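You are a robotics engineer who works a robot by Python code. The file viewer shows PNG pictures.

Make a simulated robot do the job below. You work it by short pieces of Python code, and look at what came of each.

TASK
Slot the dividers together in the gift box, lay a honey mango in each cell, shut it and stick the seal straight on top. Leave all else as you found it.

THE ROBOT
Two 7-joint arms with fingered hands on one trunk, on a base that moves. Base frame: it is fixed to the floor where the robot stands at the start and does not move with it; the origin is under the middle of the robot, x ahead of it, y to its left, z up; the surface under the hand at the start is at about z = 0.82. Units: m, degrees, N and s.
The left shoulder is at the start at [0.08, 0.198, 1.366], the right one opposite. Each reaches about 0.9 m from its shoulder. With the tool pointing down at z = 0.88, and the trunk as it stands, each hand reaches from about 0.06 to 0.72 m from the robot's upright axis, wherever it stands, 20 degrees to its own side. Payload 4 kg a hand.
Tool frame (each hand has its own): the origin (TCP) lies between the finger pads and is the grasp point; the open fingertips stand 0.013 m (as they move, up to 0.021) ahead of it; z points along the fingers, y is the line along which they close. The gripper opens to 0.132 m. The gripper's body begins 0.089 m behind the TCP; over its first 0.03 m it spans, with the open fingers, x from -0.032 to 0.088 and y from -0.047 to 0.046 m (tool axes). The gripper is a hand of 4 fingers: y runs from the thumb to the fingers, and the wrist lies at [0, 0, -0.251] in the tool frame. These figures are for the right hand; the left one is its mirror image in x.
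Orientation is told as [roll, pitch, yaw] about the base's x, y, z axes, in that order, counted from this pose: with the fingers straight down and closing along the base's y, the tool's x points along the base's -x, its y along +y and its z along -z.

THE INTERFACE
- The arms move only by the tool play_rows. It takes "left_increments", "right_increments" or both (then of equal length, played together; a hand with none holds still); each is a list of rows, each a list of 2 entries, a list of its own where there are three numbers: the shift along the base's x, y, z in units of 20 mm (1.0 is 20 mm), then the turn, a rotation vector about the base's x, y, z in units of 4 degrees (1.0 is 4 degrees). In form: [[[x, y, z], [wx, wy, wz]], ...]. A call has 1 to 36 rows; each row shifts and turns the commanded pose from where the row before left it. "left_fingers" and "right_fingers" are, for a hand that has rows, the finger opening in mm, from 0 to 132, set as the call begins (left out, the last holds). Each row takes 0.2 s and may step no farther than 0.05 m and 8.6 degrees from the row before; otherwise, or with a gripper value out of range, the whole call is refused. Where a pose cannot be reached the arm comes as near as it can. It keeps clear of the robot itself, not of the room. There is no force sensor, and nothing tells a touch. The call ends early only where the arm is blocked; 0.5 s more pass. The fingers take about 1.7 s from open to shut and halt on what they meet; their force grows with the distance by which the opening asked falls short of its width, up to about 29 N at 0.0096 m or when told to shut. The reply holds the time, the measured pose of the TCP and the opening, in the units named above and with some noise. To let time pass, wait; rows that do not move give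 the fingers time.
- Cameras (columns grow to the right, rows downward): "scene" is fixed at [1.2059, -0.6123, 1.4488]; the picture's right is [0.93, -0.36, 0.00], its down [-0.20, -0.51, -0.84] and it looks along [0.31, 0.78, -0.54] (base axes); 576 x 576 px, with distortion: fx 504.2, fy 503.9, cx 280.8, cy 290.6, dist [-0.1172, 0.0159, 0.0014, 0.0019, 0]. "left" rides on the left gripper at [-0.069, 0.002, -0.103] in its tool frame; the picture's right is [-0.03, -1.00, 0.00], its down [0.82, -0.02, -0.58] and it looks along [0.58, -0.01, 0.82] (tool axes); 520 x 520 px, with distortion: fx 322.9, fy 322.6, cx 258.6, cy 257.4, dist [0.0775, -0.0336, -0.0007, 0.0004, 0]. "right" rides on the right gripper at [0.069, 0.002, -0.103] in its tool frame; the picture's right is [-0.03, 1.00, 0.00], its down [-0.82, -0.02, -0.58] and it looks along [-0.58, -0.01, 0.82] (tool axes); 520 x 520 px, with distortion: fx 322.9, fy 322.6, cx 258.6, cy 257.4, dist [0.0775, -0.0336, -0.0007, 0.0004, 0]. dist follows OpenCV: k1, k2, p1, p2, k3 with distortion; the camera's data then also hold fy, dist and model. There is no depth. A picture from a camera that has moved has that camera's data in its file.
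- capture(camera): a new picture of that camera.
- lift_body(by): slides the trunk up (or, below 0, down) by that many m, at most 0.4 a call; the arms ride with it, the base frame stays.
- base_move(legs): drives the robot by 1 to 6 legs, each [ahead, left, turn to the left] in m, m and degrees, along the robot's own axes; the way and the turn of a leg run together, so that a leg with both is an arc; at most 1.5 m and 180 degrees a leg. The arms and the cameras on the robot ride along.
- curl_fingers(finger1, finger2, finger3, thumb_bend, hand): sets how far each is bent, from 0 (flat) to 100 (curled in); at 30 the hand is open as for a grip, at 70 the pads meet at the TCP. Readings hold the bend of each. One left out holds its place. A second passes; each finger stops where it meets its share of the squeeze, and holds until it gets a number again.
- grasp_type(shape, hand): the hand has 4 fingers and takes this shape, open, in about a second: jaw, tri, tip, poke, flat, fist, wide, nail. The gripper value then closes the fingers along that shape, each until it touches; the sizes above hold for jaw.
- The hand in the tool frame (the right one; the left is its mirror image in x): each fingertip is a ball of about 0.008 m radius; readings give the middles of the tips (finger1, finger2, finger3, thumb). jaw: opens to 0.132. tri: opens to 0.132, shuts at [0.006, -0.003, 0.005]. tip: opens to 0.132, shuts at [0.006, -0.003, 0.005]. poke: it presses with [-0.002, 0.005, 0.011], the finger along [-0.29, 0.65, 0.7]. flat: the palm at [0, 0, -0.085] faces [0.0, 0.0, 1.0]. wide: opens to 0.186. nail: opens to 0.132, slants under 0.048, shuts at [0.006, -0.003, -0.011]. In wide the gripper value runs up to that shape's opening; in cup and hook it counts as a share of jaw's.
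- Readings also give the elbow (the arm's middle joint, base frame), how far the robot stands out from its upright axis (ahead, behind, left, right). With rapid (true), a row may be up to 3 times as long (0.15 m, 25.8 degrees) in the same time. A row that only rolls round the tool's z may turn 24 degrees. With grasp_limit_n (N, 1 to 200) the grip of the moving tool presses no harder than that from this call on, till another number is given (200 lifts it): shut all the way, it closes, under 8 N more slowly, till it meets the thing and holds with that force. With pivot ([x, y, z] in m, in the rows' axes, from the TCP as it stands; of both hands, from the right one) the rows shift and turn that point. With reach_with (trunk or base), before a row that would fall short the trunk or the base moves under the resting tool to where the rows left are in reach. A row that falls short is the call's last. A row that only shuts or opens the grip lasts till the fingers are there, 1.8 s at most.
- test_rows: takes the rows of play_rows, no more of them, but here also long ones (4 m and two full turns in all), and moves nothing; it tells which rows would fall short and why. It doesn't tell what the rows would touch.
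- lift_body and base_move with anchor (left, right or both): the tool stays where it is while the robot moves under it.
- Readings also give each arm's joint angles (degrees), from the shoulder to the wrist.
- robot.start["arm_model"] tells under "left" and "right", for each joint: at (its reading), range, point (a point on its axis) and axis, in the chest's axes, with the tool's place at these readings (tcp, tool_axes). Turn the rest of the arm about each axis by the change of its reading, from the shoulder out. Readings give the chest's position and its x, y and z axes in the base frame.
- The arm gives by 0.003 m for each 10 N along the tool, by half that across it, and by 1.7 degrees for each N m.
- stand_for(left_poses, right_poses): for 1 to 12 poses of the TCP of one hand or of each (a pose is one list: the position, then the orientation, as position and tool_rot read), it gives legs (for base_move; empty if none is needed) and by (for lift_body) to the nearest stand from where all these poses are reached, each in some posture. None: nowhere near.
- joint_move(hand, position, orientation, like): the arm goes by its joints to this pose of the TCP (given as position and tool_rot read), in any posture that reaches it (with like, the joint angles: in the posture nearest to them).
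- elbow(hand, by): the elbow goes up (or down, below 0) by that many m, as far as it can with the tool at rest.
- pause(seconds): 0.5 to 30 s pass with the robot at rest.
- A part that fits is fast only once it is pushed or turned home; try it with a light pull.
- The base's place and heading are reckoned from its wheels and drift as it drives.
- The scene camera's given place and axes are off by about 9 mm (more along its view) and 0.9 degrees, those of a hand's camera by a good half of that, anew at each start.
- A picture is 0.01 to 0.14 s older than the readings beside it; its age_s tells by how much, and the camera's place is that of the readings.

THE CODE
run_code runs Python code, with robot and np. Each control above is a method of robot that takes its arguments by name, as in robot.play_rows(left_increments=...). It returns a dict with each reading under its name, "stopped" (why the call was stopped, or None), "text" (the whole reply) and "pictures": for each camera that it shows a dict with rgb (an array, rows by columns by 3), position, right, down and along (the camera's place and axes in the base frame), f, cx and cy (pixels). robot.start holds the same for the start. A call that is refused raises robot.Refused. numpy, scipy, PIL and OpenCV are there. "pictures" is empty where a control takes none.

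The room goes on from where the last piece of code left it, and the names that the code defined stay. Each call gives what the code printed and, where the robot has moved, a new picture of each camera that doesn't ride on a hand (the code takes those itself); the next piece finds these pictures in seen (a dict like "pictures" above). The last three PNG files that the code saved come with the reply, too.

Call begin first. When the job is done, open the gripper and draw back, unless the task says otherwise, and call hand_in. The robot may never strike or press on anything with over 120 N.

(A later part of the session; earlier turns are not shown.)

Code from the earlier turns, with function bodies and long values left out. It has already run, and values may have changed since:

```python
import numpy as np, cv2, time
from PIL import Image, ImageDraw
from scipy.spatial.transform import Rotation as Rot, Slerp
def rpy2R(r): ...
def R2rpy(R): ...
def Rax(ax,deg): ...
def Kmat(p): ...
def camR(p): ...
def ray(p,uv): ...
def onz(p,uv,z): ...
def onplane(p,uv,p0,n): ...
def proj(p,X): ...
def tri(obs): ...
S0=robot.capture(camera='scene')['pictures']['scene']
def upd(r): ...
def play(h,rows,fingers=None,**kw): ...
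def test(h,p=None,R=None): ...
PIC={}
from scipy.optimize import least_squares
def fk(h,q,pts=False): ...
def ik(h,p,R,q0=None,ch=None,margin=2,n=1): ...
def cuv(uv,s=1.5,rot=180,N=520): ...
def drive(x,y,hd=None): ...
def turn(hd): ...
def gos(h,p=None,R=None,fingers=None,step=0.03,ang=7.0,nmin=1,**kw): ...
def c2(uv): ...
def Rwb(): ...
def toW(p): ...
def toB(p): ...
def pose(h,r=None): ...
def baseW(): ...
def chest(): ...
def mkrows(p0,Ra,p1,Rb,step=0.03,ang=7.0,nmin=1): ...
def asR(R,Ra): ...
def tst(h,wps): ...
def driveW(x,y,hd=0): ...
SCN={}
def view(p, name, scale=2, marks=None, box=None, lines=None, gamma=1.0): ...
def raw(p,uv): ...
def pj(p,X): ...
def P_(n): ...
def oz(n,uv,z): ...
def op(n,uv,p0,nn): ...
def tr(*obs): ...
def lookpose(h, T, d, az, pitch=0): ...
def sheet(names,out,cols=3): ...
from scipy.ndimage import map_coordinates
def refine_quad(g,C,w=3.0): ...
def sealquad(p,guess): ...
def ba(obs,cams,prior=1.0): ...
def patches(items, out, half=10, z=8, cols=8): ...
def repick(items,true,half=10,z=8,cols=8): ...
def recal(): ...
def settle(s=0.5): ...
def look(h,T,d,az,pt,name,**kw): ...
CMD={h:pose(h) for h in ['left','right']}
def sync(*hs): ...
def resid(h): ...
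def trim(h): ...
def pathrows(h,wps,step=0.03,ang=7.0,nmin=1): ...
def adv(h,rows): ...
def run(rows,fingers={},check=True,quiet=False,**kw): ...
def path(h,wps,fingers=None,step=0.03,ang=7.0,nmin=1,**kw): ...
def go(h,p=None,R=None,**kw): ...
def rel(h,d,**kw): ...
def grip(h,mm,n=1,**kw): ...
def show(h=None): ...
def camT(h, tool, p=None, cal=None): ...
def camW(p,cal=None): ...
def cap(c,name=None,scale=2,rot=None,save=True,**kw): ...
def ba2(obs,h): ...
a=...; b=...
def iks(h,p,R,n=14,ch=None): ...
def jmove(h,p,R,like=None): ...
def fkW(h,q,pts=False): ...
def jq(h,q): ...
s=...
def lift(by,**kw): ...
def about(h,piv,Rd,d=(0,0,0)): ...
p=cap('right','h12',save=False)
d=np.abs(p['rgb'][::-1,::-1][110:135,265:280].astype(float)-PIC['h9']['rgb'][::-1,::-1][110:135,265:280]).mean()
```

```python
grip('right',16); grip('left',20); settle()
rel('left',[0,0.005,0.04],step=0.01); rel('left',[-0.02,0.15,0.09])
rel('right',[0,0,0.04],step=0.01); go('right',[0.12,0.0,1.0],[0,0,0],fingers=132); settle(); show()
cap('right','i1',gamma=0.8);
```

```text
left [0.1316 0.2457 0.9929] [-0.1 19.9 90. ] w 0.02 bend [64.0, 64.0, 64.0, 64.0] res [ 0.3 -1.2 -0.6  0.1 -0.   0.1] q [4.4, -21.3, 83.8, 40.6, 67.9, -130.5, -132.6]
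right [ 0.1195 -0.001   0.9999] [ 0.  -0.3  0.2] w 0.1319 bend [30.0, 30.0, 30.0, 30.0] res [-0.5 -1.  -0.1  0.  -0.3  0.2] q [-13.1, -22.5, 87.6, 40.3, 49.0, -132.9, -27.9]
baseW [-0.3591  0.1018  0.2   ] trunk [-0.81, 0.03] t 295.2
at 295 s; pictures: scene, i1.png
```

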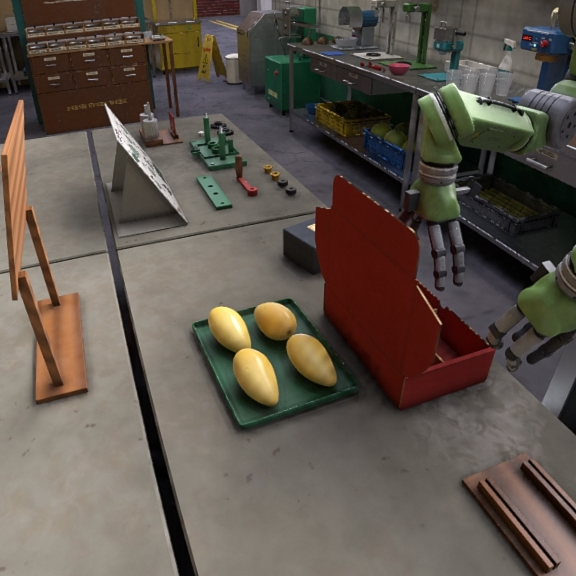

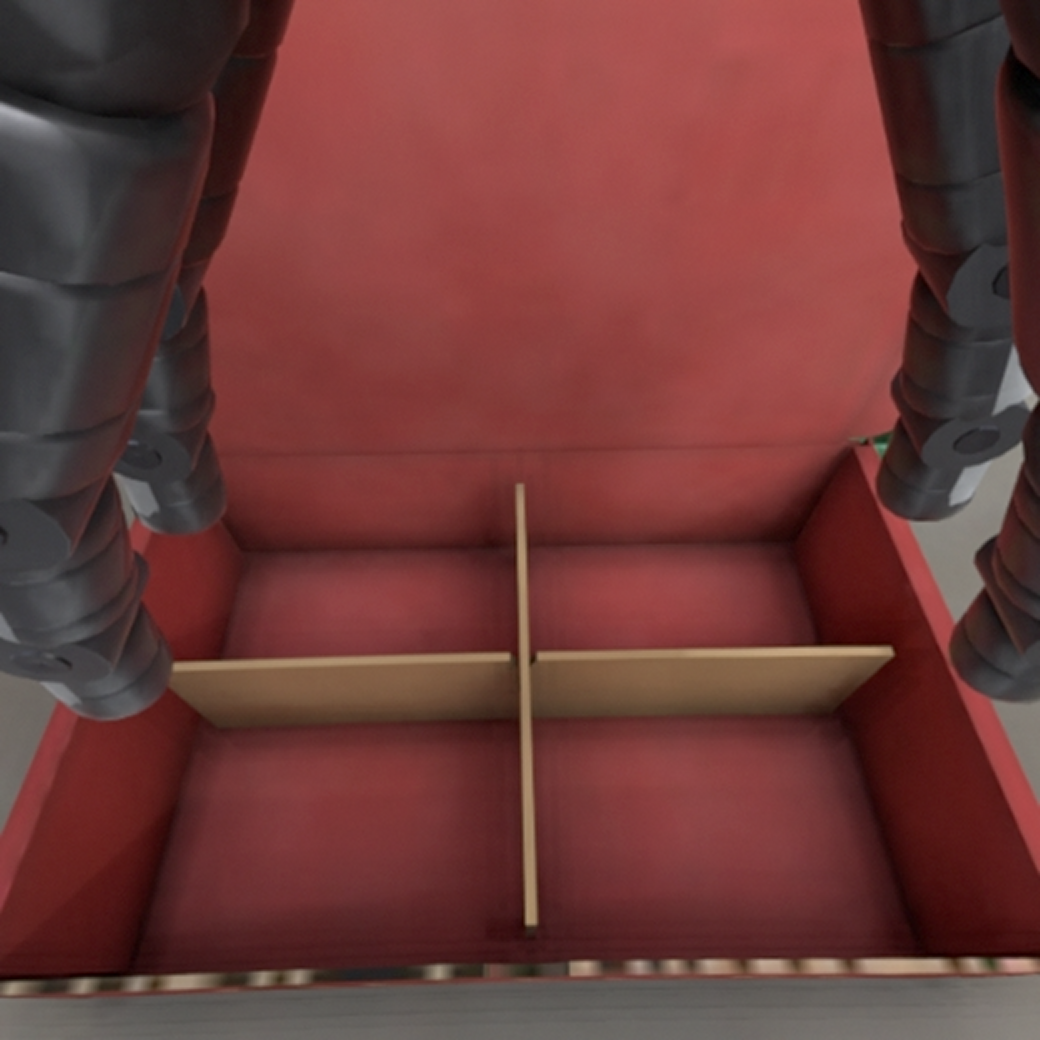

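```python
for n,uv in dict(far=(520,484),near=(531,925),mid=(524,656),R=(892,651),L=(175,667)).items(): print(n,oz('i1',uv,0.8825))
go('right',[0.12,-0.33,1.02],[0,0,20])
p,R=lookpose('right',[0.4,-0.1,0.86],0.33,65,5); print(p,ik('right',p,R)[:2])
go('right',p,R); settle(); cap('right','m1')
go('left',[0.15,0.36,1.0],None,fingers=132)
p,R=lookpose('left',[0.4,0.0,0.86],0.4,-75,20); print(p,ik('left',p,R)[:2])
go('left',p,R); settle(); cap('left','m2'); show()
```

```text
far [0.2311 0.0057 0.8825]
near [0.0712 0.005  0.8825]
mid [0.1516 0.0055 0.8825]
R [ 0.152  -0.1247  0.8825]
L [0.1508 0.1282 0.8825]
[ 0.3401 -0.2215  1.0154] (np.float64(2.5483139865831284e-07), np.float64(0.00032636574511875794))
[0.337  0.2198 1.015 ] (np.float64(6.289357511804492e-08), np.float64(7.127116414361277e-05))
left [0.3379 0.2222 1.0149] [ -0.1  19.8 105.1] w 0.1316 bend [30.0, 30.0, 30.0, 30.0] res [ 0.9  2.4 -0.1  0.2 -0.   0.1] q [0.2, 41.9, 36.0, 15.4, 53.0, -106.6, -131.2]
right [ 0.3429 -0.2236  1.0156] [ 0.3 -5.2 65. ] w 0.1319 bend [30.0, 30.0, 30.0, 30.0] res [ 2.8 -2.1  0.2  0.3  0.2  0. ] q [13.8, 64.2, 10.5, 13.4, 38.4, -105.4, -135.6]
baseW [-0.3591  0.1018  0.2   ] trunk [-0.806, 0.034] t 306.2
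at 306 s; pictures: scene, m1.png, m2.png
```

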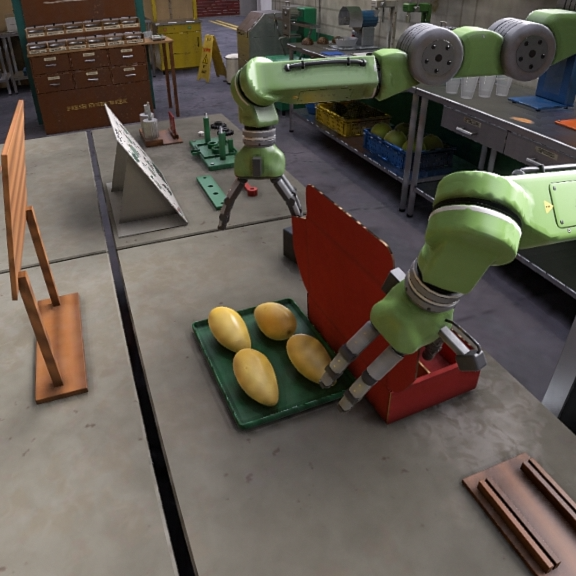

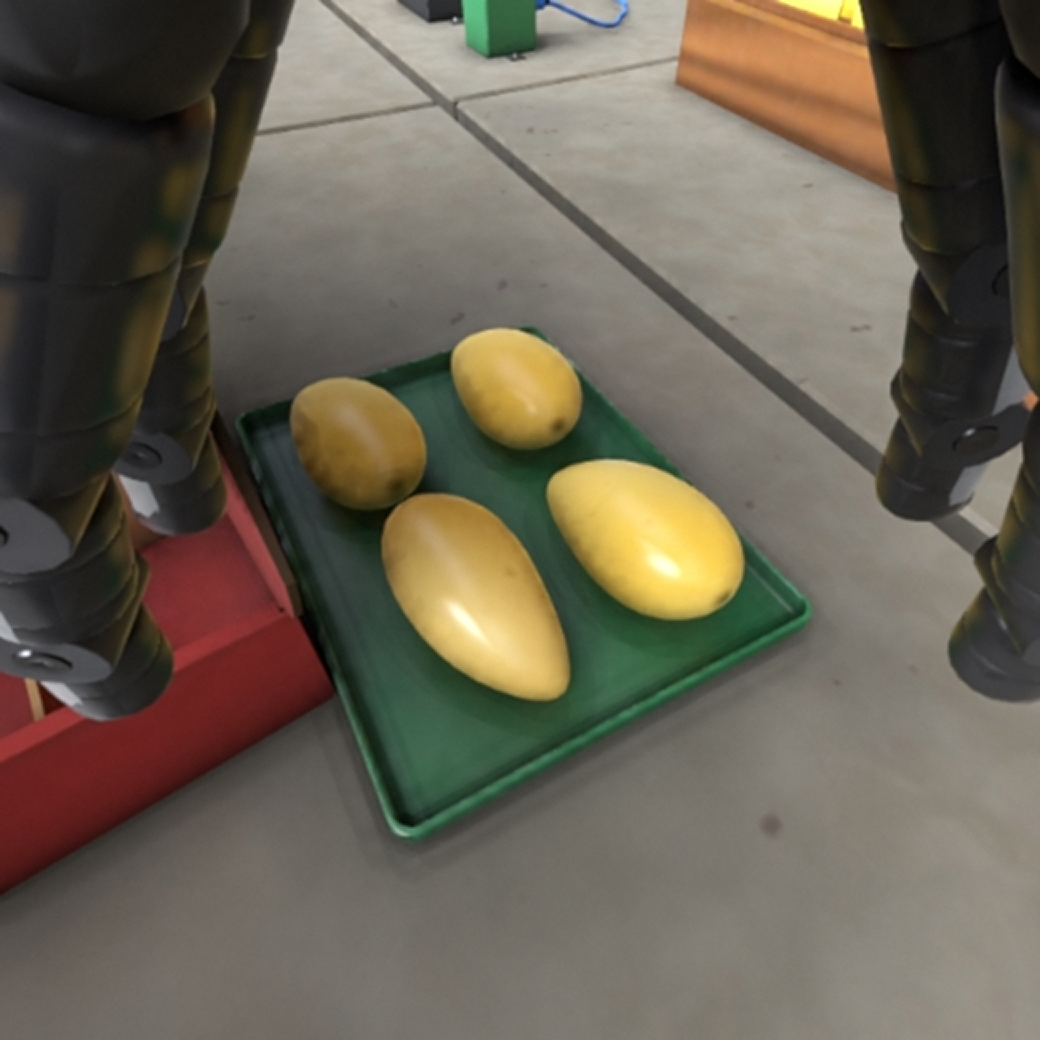

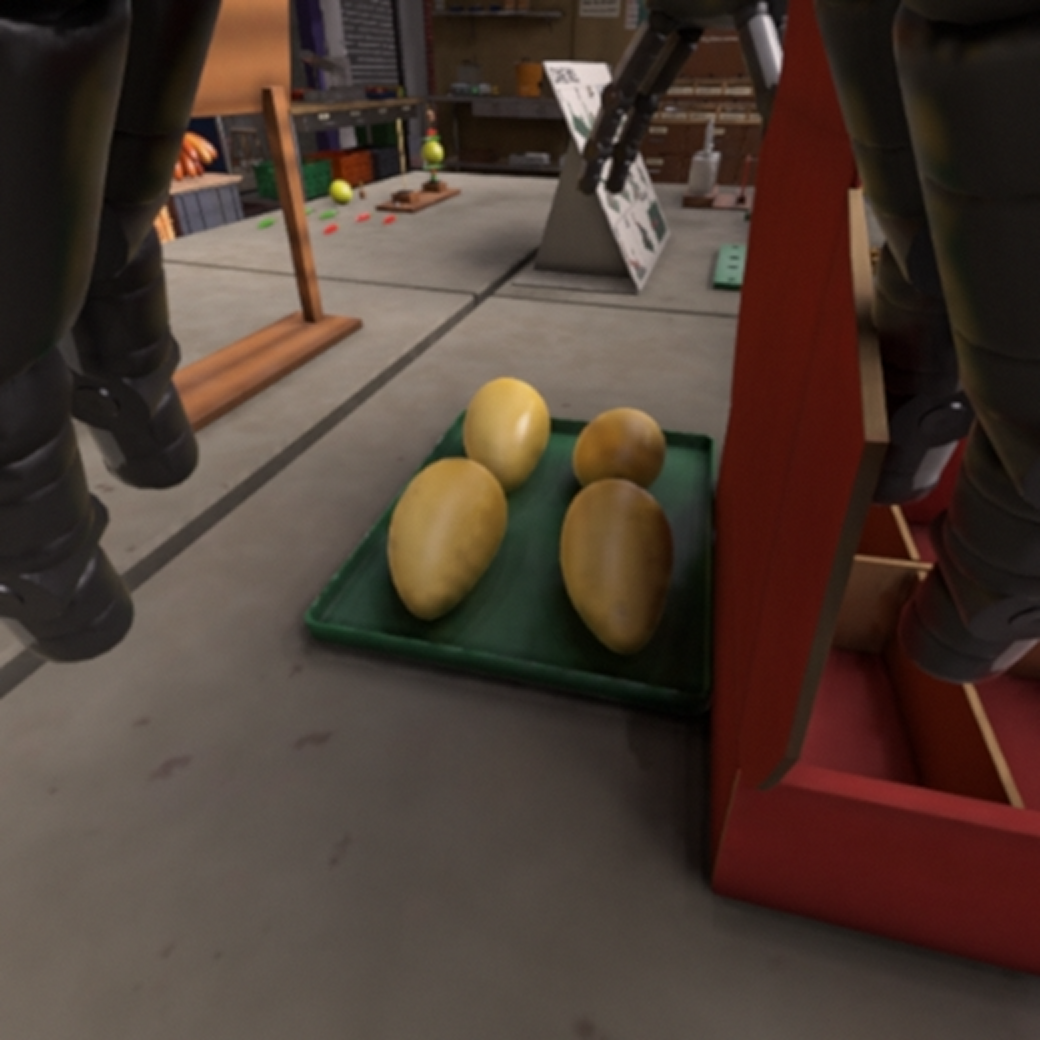

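```python
run({'left':pathrows('left',[(CMD['left'][0]+[-0.012,0.01,0],None),(CMD['left'][0]+[-0.02,0.12,0],None)],step=0.012),
     'right':pathrows('right',[(CMD['right'][0]+[-0.012,-0.01,0],None),(CMD['right'][0]+[-0.02,-0.12,0],None)],step=0.012)})
settle(); show()
cap('right','m3'); cap('left','m4'); s=cap('scene','s1',save=False)
a=np.array(Image.fromarray(s['rgb'][150:450,170:520]).resize((1050,900),Image.BICUBIC)); b=np.array(Image.fromarray(S0['rgb'][150:450,170:520]).resize((1050,900),Image.BICUBIC))
Image.fromarray((a*0.5+b*0.5).astype(np.uint8)).save('blend.png')
```

```text
Traceback (most recent call last):
  File "code58", line 2, in <module>
    run({'left':pathrows('left',[(CMD['left'][0]+[-0.012,0.01,0],None),(CMD['left'][0]+[-0.02,0.12,0],None)],step=0.012),
    ~~~^^^^^^^^^^^^^^^^^^^^^^^^^^^^^^^^^^^^^^^^^^^^^^^^^^^^^^^^^^^^^^^^^^^^^^^^^^^^^^^^^^^^^^^^^^^^^^^^^^^^^^^^^^^^^^^^^^
RuntimeError: right hand would fall short: row 9, 11 (row 9: the arm is stretched; short by 0.007 m and 0.0 degrees; the last pose is in reach with the trunk moved by -0.1 m; with reach_with the robot looks for a place from which the rows are in reach)
left fingertips at the last pose, as now bent (base frame): [[1.703, -0.33, 1.005], [1.697, -0.297, 1.017], [1.551, -0.323, 1.017], [1.557, -0.356, 1.004]]
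right fingertips at the last pose, as now bent (base frame): [[1.755, 0.33, 1.009], [1.737, 0.299, 1.011], [1.609, 0.373, 1.011], [1.626, 0.405, 1.008]]
at 306 s; pictures: scene
```

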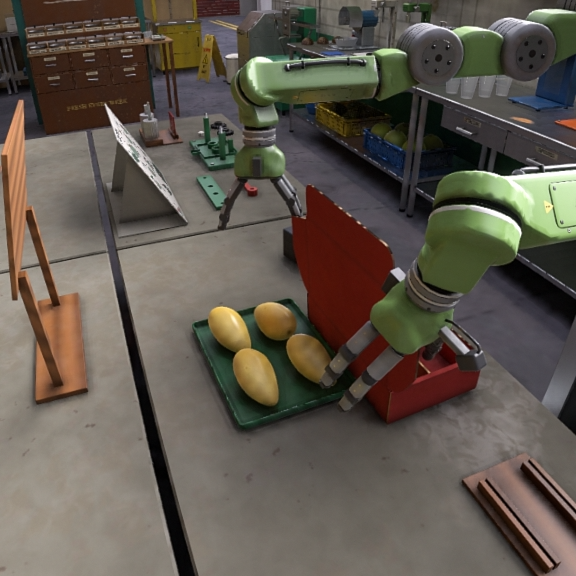

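```python
run({'left':pathrows('left',[(CMD['left'][0]+[-0.015,0.015,0],None),(CMD['left'][0]+[-0.04,0.11,0],None)],step=0.012),
     'right':pathrows('right',[(CMD['right'][0]+[-0.015,-0.015,0],None),(CMD['right'][0]+[-0.05,-0.11,0],None)],step=0.012)})
settle(); show()
cap('right','m3'); cap('left','m4'); s=cap('scene','s1',save=False)
a=np.array(Image.fromarray(s['rgb'][150:450,170:520]).resize((1050,900),Image.BICUBIC)); b=np.array(Image.fromarray(S0['rgb'][150:450,170:520]).resize((1050,900),Image.BICUBIC))
Image.fromarray((a*0.5+b*0.5).astype(np.uint8)).save('blend.png')
```

```text
left [0.2973 0.3302 1.0163] [  0.   19.8 105.1] w 0.1317 bend [30.0, 30.0, 30.0, 30.0] res [0.3 0.4 1.3 0.2 0.1 0.1] q [11.5, 29.9, 49.4, 17.0, 58.6, -116.0, -136.0]
right [ 0.2914 -0.3333  1.0149] [ 0.3 -5.1 65. ] w 0.1319 bend [30.0, 30.0, 30.0, 30.0] res [ 1.4 -1.8 -0.5  0.2  0.2  0. ] q [25.0, 53.7, 20.0, 19.5, 42.9, -114.1, -141.9]
baseW [-0.3591  0.1018  0.2   ] trunk [-0.808, 0.032] t 310.1
at 310 s; pictures: scene, m3.png, m4.png, blend.png
```

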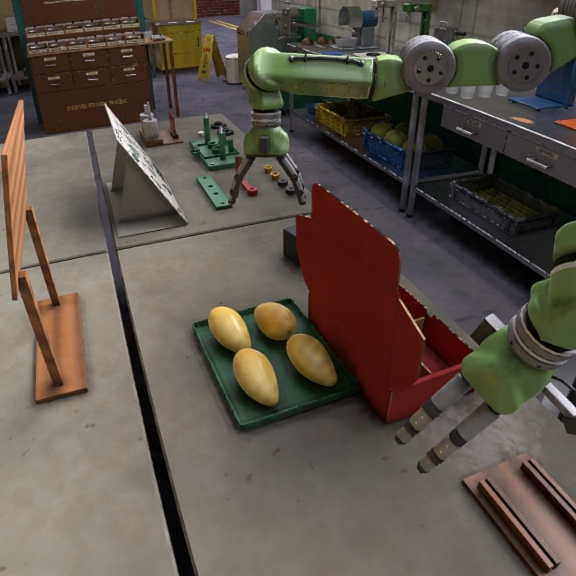

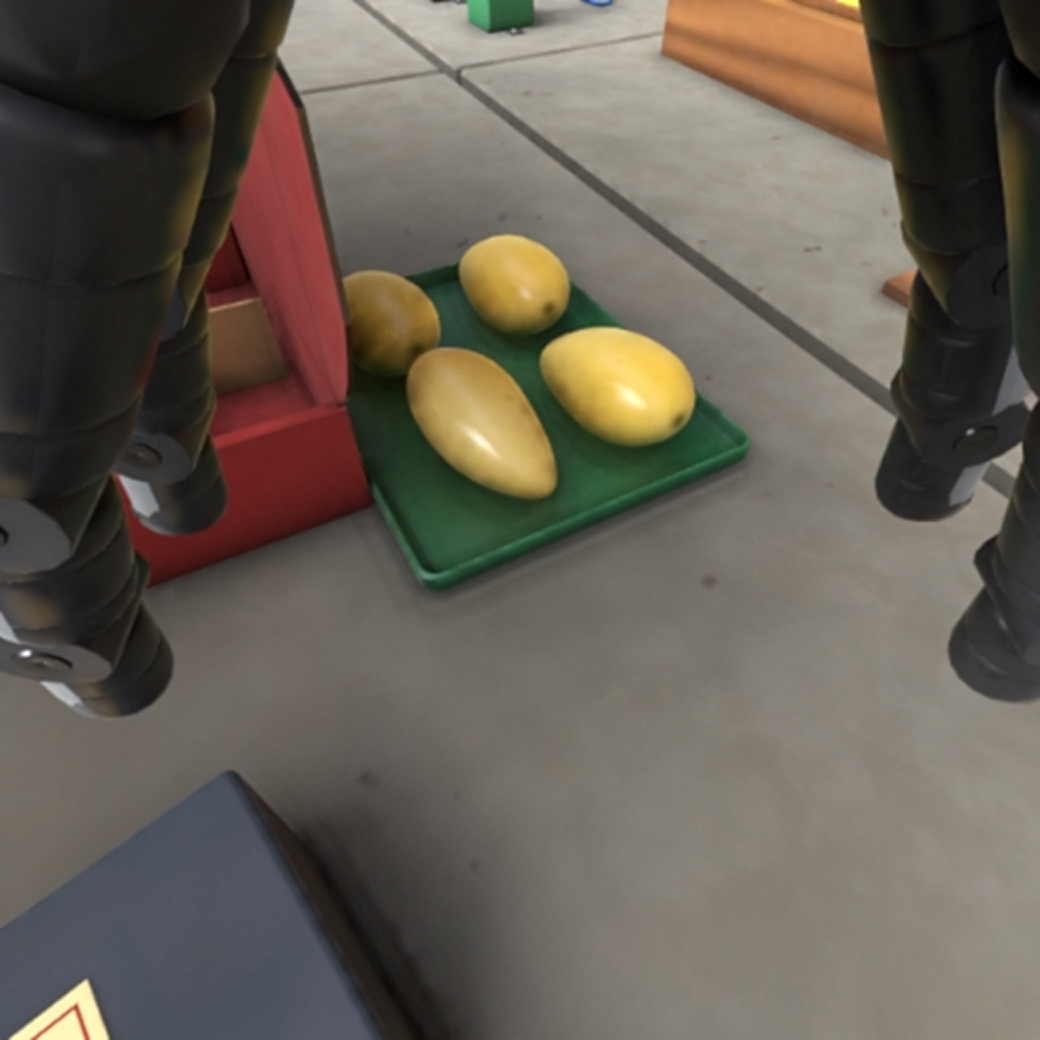

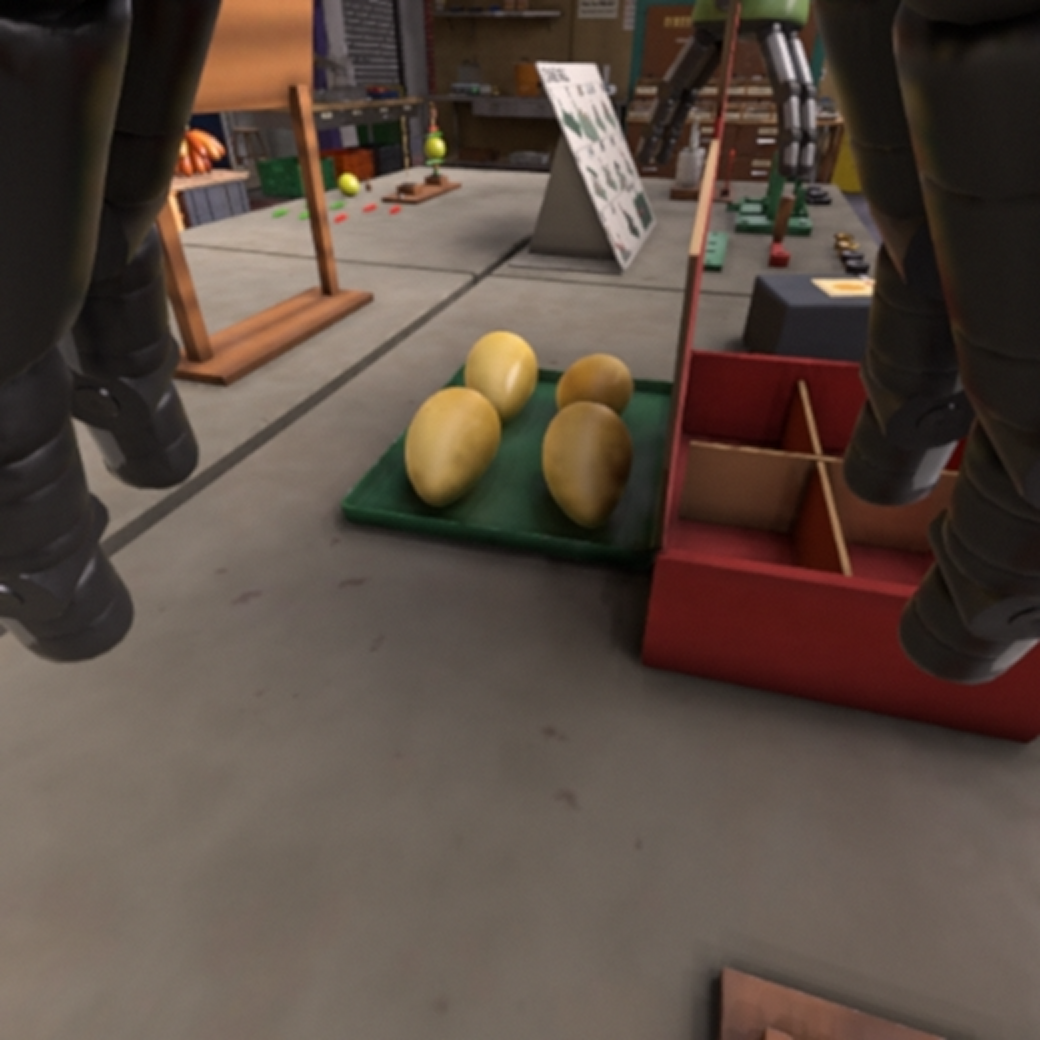

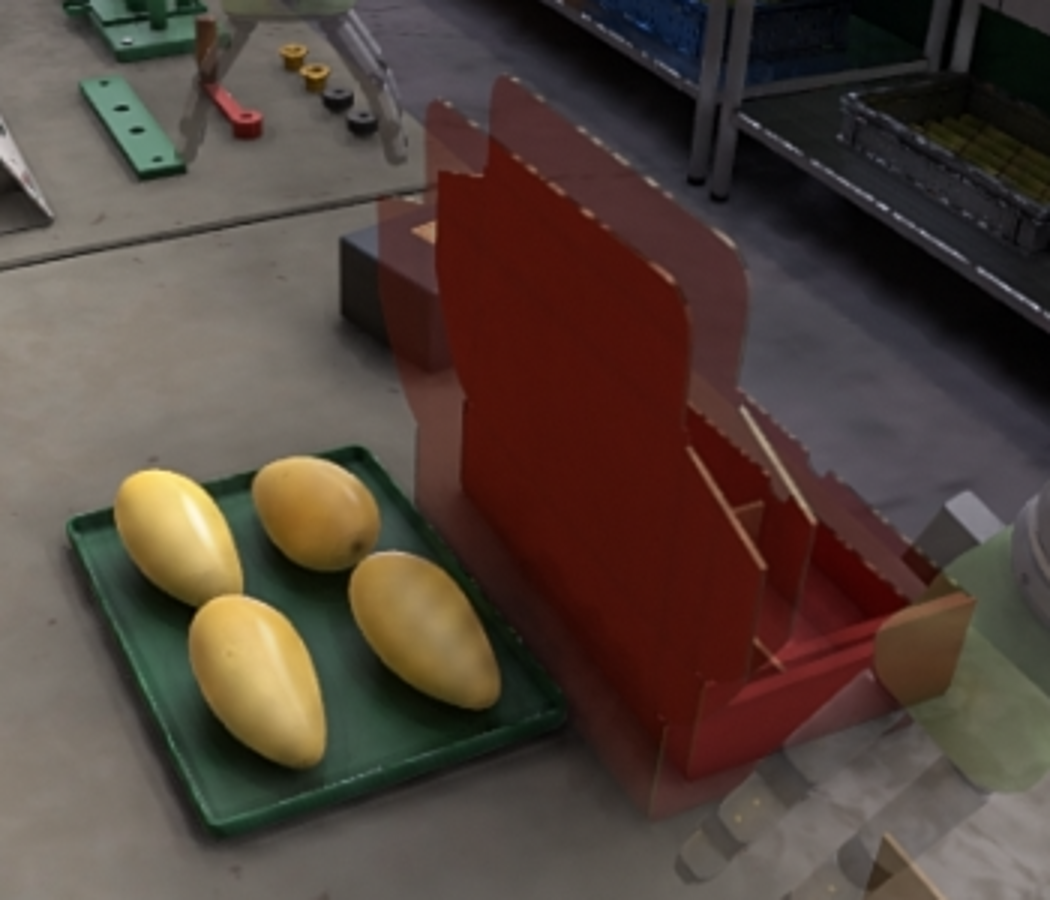

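```python
print('BL bot',oz('m4',(644,664),0.8195),oz('m2',(713,889),0.8195),'FL bot',oz('m4',(1028,742),0.8195),'BR bot',oz('m3',(372,503),0.8195),oz('m1',(334,693),0.8195), 'R edge',oz('m1',(0,893),0.8195))
print('cross',oz('m4',(820,457),0.8825),oz('m4',(801,382),0.8825),oz('m4',(689,443),0.8825))
print('tray',tr(('m1',(410,836)),('m3',(433,586))),tr(('m1',(811,612)),('m3',(748,444))),tr(('m2',(307,622)),('m4',(343,508))),oz('m1',(238,418),0.833))
def ymask(p):
    a=p['rgb'].astype(float); r,g,b=a[...,0],a[...,1],a[...,2]
    return ((r-b>0.3*r)&(r>g*1.02)&(g>0.55*r)&(r>45))
def edgepts(n,poly_center,others=[]):
    pass
# outline points picked on free edges (2x picture)
import matplotlib
def outline(n,ctr,rmax=130):
    p=PIC[n]; a=p['rgb'].astype(float)
    if p['rot']==180: a=a[::-1,::-1]
    f=a[...,0]-0.5*(a[...,1]*0.8+a[...,2]*1.2)  # yellow against green or grey
    f=(a[...,0]-a[...,1]*0.9)
    out=[]
    for t in np.radians(np.arange(0,360,6)):
        k=np.arange(8,rmax/2,0.25); U=(ctr[0]-.5)/2+k*np.cos(t); V=(ctr[1]-.5)/2+k*np.sin(t)
        r=map_coordinates(a[...,0],[V,U],order=1); g=map_coordinates(a[...,1],[V,U],order=1); b=map_coordinates(a[...,2],[V,U],order=1)
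        bg=np.where(g>r*1.25)[0]
        if len(bg)==0: continue
        i=bg[0]; j=max(i-14,0); dv=np.clip(-np.diff(r[j:i+6]),0,None)**2
        if dv.sum()==0: continue
        kk=(k[j:j+len(dv)]+0.125)@dv/dv.sum()
        out.append((ctr[0]+2*kk*np.cos(t),ctr[1]+2*kk*np.sin(t)))
    return np.array(out)
MC={'NR':{'m1':(475,595),'m3':(480,420),'m2':(618,448),'m4':(595,385),'d2':(810,705),'cr3':(640,170)},
    'FR':{'m1':(648,540),'m3':(620,385),'m2':(507,430),'m4':(502,372),'d2':(920,680),'c1':(315,398),'cr3':(742,142)},
    'NL':{'m1':(357,443),'m3':(392,322),'m2':(617,562),'m4':(587,462),'d1':(340,628),'d2':(710,610),'g3':(376,195)},
    'FL':{'m1':(516,390),'m3':(514,285),'m2':(447,535),'m4':(452,445),'d1':(198,625),'d2':(805,595),'cl3':(516,96)}}
OUT={m:{n:outline(n,c) for n,c in MC[m].items()} for m in MC}
print({m:{n:len(v) for n,v in OUT[m].items()} for m in OUT})
```

```text
BL bot [0.2732 0.1682 0.8195] [0.2729 0.1682 0.8195] FL bot [0.0945 0.1624 0.8195] BR bot [ 0.2857 -0.1181  0.8195] [ 0.2836 -0.1177  0.8195] R edge [ 0.1472 -0.1407  0.8195]
cross [0.1896 0.0187 0.8825] [ 0.1947 -0.1085  0.8825] [0.2701 0.023  0.8825]
tray (array([ 0.2956, -0.1957,  0.8254]), [0.0002, 0.0002]) (array([ 0.5081, -0.1878,  0.8329]), [0.0002, 0.0002]) (array([0.4958, 0.094 , 0.8314]), [0.0004, 0.0004]) [0.2812 0.0904 0.833 ]
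Traceback (most recent call last):
  File "code60", line 11, in <module>
    import matplotlib
ModuleNotFoundError: No module named 'matplotlib'
at 310 s; pictures: none, as the robot has not moved
```

```python
def outline(n,ctr,rmax=150):
    p=PIC[n]; a=p['rgb'].astype(float)
    if p['rot']==180: a=a[::-1,::-1]
    out=[]
    for t in np.radians(np.arange(0,360,6)):
        k=np.arange(5,rmax/2,0.25); U=(ctr[0]-.5)/2+k*np.cos(t); V=(ctr[1]-.5)/2+k*np.sin(t)
        r,g,b=[map_coordinates(a[...,c],[V,U],order=1) for c in range(3)]
        bg=np.where((g>r*1.1)|((b>0.8*r)&(r<170))|(g<0.45*r))[0]
        if len(bg)==0: continue
        i=bg[0]; j=max(i-14,0); y=r-b; dv=np.clip(-np.diff(y[j:i+4]),0,None)**2
        if dv.sum()==0: continue
        kk=(k[j:j+len(dv)]+0.125)@dv/dv.sum()
        out.append((ctr[0]+2*kk*np.cos(t),ctr[1]+2*kk*np.sin(t)))
    return np.array(out)
MC={'NR':{'m1':(475,595),'m3':(480,420),'m2':(618,448),'m4':(595,385),'d2':(810,705),'cr3':(640,170)},
    'FR':{'m1':(648,540),'m3':(620,385),'m2':(507,430),'m4':(502,372),'c1':(315,398),'cr3':(742,142)},
    'NL':{'m1':(357,443),'m2':(617,562),'m4':(587,462),'d1':(340,628),'g3':(376,195)},
    'FL':{'m1':(516,390),'m3':(514,285),'m2':(447,535),'m4':(452,445),'d1':(198,625),'d2':(805,595),'cl3':(516,96)}}
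OUT={m:{n:outline(n,c) for n,c in MC[m].items()} for m in MC}
_s=np.cos(np.linspace(0,np.pi,31)); _t=np.linspace(0,2*np.pi,36,endpoint=False); _S,_T=[v.ravel() for v in np.meshgrid(_s,_t)]
def mlocal(sh):
    L,W,T,a,b,c,d=sh; r=np.sqrt(np.clip(1-_S**2,0,1))*(1+a*_S+b*_S**2)
    return np.c_[L*_S,W*r*np.cos(_T)+c*_S**2,T*r*np.sin(_T)+d*_S**2]
def mR(x): return Rot.from_euler('xyz',x[3:6],degrees=True).as_matrix()
def mpts(x): return mlocal(x[6:])@mR(x).T+x[:3]
_D=np.c_[np.cos(np.linspace(0,2*np.pi,120,endpoint=False)),np.sin(np.linspace(0,2*np.pi,120,endpoint=False))]
def sdist(p,X,pts):
    h=(pj(p,X)@_D.T).max(0); return (pts@_D.T-h).max(1)
def fitm(out,x0):
    def f(x):
        X=mpts(x); r=[sdist(PIC[n],X,out[n]) for n in out]
        return np.r_[np.concatenate(r)/1.5,x[10]/0.2,x[11]/0.006,x[12]/0.006,x[3]/40]
    sc=np.r_[[.001]*3,[1]*3,[.001]*3,.02,.02,.001,.001]
    s=least_squares(f,x0,loss='soft_l1',x_scale=sc); s=least_squares(f,s.x,loss='cauchy',x_scale=sc)
    return s.x,np.median(np.abs(s.fun))*1.5
MG={}
for m,yaw in dict(NR=70,FR=-90,NL=-90,FL=-90).items():
    c=tr(*MC[m].items())[0]
    x,e=fitm(OUT[m],np.r_[c,0,0,yaw,0.06,0.033,0.03,0.15,0,0,0]); MG[m]=x; X=mpts(x); Lc=mlocal(x[6:])
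    print(m,x[:3],np.round(x[3:6]),x[6:],'med',round(e,2),'size',np.ptp(Lc,axis=0),'z',X[:,2].min().round(4),X[:,2].max().round(4))
def drawm(n,out,xs,**kw):
    im=view(PIC[n],out,**kw); d=ImageDraw.Draw(im)
    for x in xs:
        h=cv2.convexHull(pj(PIC[n],mpts(x)).astype(np.float32)).reshape(-1,2); d.line([tuple(v) for v in h]+[tuple(h[0])],fill='cyan')
    im.save(out+'.png')
drawm('m1','z1',MG.values()); drawm('m2','z2',MG.values())
```

```text
NR [ 0.3567 -0.0826  0.8565] [19.  6. 89.] [ 0.0927  0.0302  0.0252 -0.7432 -0.6393 -0.0221 -0.0153] med 0.92 size [0.1854 0.0696 0.0574] z 0.8243 0.886
FR [ 0.449  -0.069   0.8368] [ 13. -25. -94.] [ 0.1073  0.0219  0.0189  1.3537  0.3354  0.0093 -0.0199] med 0.85 size [0.2145 0.0686 0.0632] z 0.7754 0.8874
NL [ 0.344  -0.0126  0.8628] [-29. -24. -82.] [ 0.0917  0.0294  0.0317 -0.6902 -0.7836 -0.0138  0.0125] med 1.07 size [0.1835 0.0645 0.0693] z 0.8199 0.9173
FL [ 0.4397 -0.0132  0.865 ] [ -12.  -22. -106.] [ 0.0923  0.0321  0.0275 -0.7994 -0.7366 -0.0297  0.007 ] med 0.98 size [0.1845 0.0765 0.0616] z 0.8234 0.9133
at 310 s; pictures: z1.png, z2.png
```

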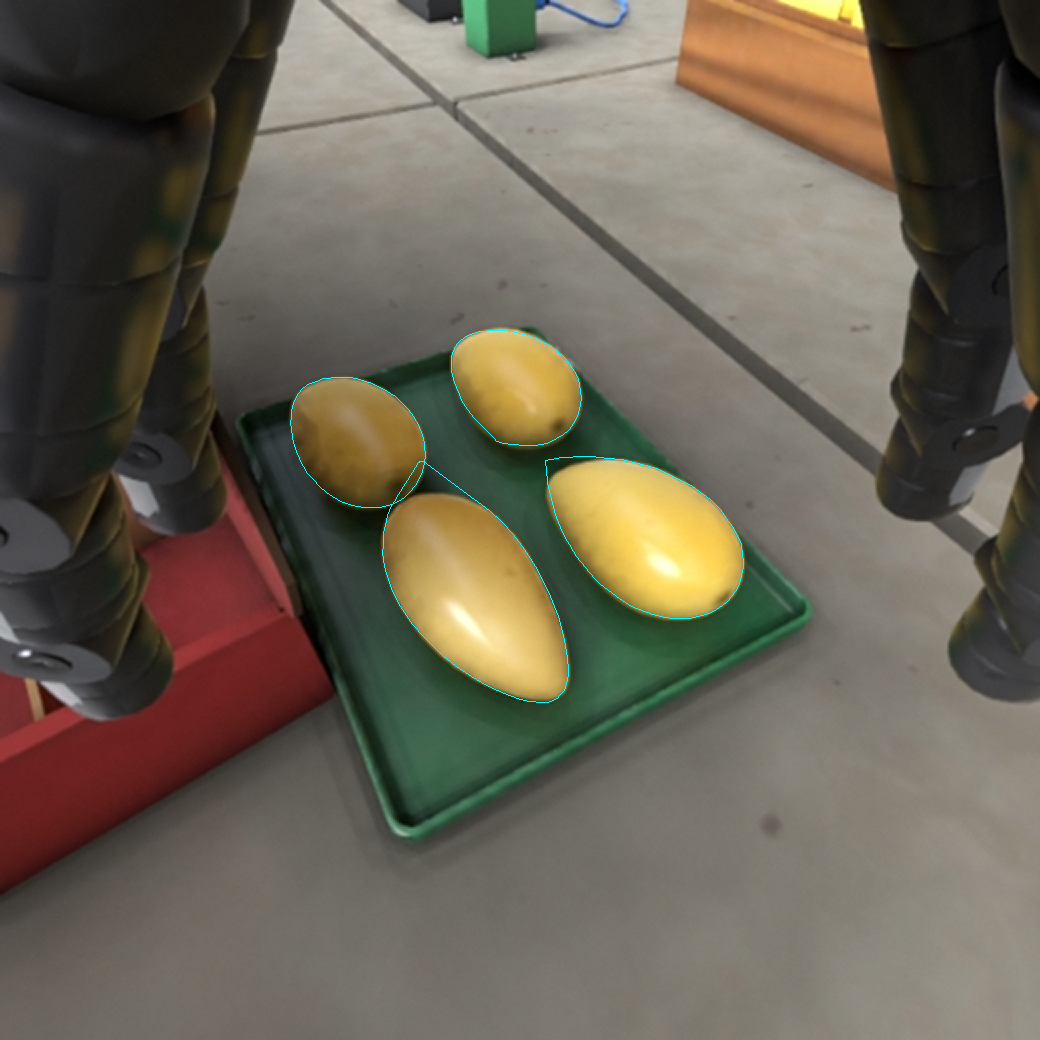

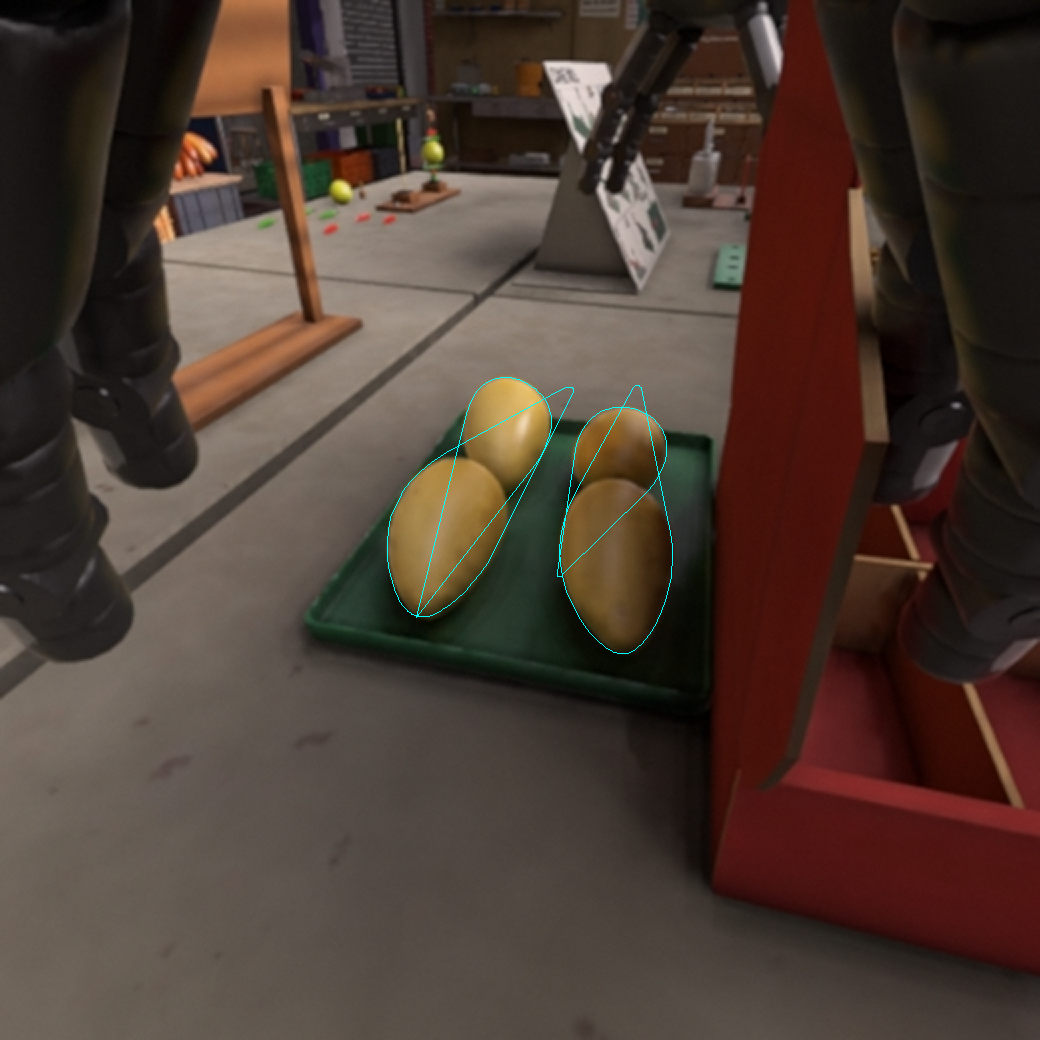

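```python
S0['rot']=0; S0['cam']='scene'; PIC['S0']=dict(S0)
# scene camera by known points of the start picture (2x pixel numbers)
W3=np.array([[0.0602,0.1525,0.8195],[0.0601,0.1525,0.894],[0.2425,0.1545,0.8195],[0.2425,-0.140,0.8195],[0.2107,0.2662,0.8879],[0.1302,0.3161,0.8876],[0.2102,0.3965,0.8875],[0.1299,0.3965,0.8876],[0.4958,0.094,0.8314],[0.5081,-0.1878,0.8329],[0.2389,-0.1913,1.0411],[0.2812,0.0904,0.833]])
U2=np.array([(972,762),(990,699),(799,819),(648,627),(932,856),(1064,871),(1054,1002),(1146,956),(482,850),(385,646),(632,415),(717,772)],float)
def scam(x):
    q=dict(PIC['S0']); R=Rot.from_rotvec(x[3:]).as_matrix()@Rax([0,0,1],180)@camR(S0); q['position']=x[:3]; q['right'],q['down'],q['along']=R.T; return q
s=least_squares(lambda x:(pj(scam(x),W3)-U2).ravel(),np.r_[0.65,0.636,1.449,0,0,0],loss='soft_l1',x_scale=0.001); print(s.x[:3],np.degrees(s.x[3:]),np.round(s.fun.reshape(-1,2).T,1))
PIC['S0']=scam(s.x); SCN.update({k:PIC['S0'][k] for k in['position','right','down','along']})
for m,c in dict(NR=(551,642),FR=(458,657),NL=(622,719),FL=(511,753)).items(): MC[m]['S0']=c; OUT[m]['S0']=outline('S0',c)
def fitm(out,x0,it=3):
    keep={n:np.ones(len(out[n]),bool) for n in out}; x=x0
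    for th in [14,7,4,3][:it+1]:
        X=mpts(x); keep={n:sdist(PIC[n],X,out[n])<th for n in out}
        def f(x):
            X=mpts(x); r=[sdist(PIC[n],X,out[n][keep[n]]) for n in out if keep[n].any()]
            r=np.concatenate(r)/1.5
            return np.r_[np.sign(r)*np.sqrt(2*(np.sqrt(1+r*r)-1)),(x[9]-0.15)/0.05,x[10]/0.03,x[11]/0.002,x[12]/0.001,x[3]/10,(x[6]-0.058)/0.003]
        x=least_squares(f,x,x_scale=np.r_[[.001]*3,[1]*3,[.001]*3,.02,.02,.001,.001]).x
    return x,np.median(np.abs(f(x)))*1.5
for m,yaw in dict(NR=75,FR=-90,NL=-90,FL=-90).items():
    c=tr(*MC[m].items())[0]
    x,e=fitm(OUT[m],np.r_[c,0,0,yaw,0.058,0.033,0.03,0.15,0,0,0]); MG[m]=x; X=mpts(x); Lc=mlocal(x[6:])
    print(m,x[:3],np.round(x[3:6]),x[6:],'med',round(e,2),'size',np.ptp(Lc,axis=0),'z',X[:,2].min().round(4),X[:,2].max().round(4))
drawm('m1','z1',MG.values()); drawm('m2','z2',MG.values()); drawm('S0','z3',MG.values())
```

```text
[0.6209 0.6129 1.4547] [ 1.379  -1.1766  0.3049] [[-0.6  1.4 -1.3 -0.9 -2.3 -1.3  0.7  0.2 -0.2  0.4  4.2  4. ]
 [ 0.2  0.1  5.1 -2.1 -1.  -0.8 -0.9  0.8  0.5  1.1 -4.9  1.7]]
NR [ 0.3599 -0.118   0.8546] [ 24.  -8. 100.] [ 0.0613  0.0336  0.028   0.1978 -0.0231 -0.0033 -0.001 ] med 0.76 size [0.1225 0.0684 0.0569] z 0.8258 0.8859
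FR [ 0.4491 -0.117   0.8542] [ 14. -10. -80.] [ 0.0606  0.0333  0.0277  0.194   0.0191 -0.0008 -0.0006] med 0.8 size [0.1212 0.0678 0.0563] z 0.8261 0.8856
NL [0.3393 0.0184 0.854 ] [ 20.  -9. -79.] [ 0.0606  0.0329  0.0279  0.2269  0.0164 -0.0021 -0.0003] med 0.85 size [0.1213 0.0674 0.0572] z 0.8257 0.8858
FL [0.4433 0.0212 0.8554] [ 16. -10. -85.] [ 0.0621  0.033   0.0268  0.2021 -0.0249 -0.0029 -0.0012] med 0.95 size [0.1241 0.0672 0.0547] z 0.8279 0.8859
at 310 s; pictures: z1.png, z2.png, z3.png
```

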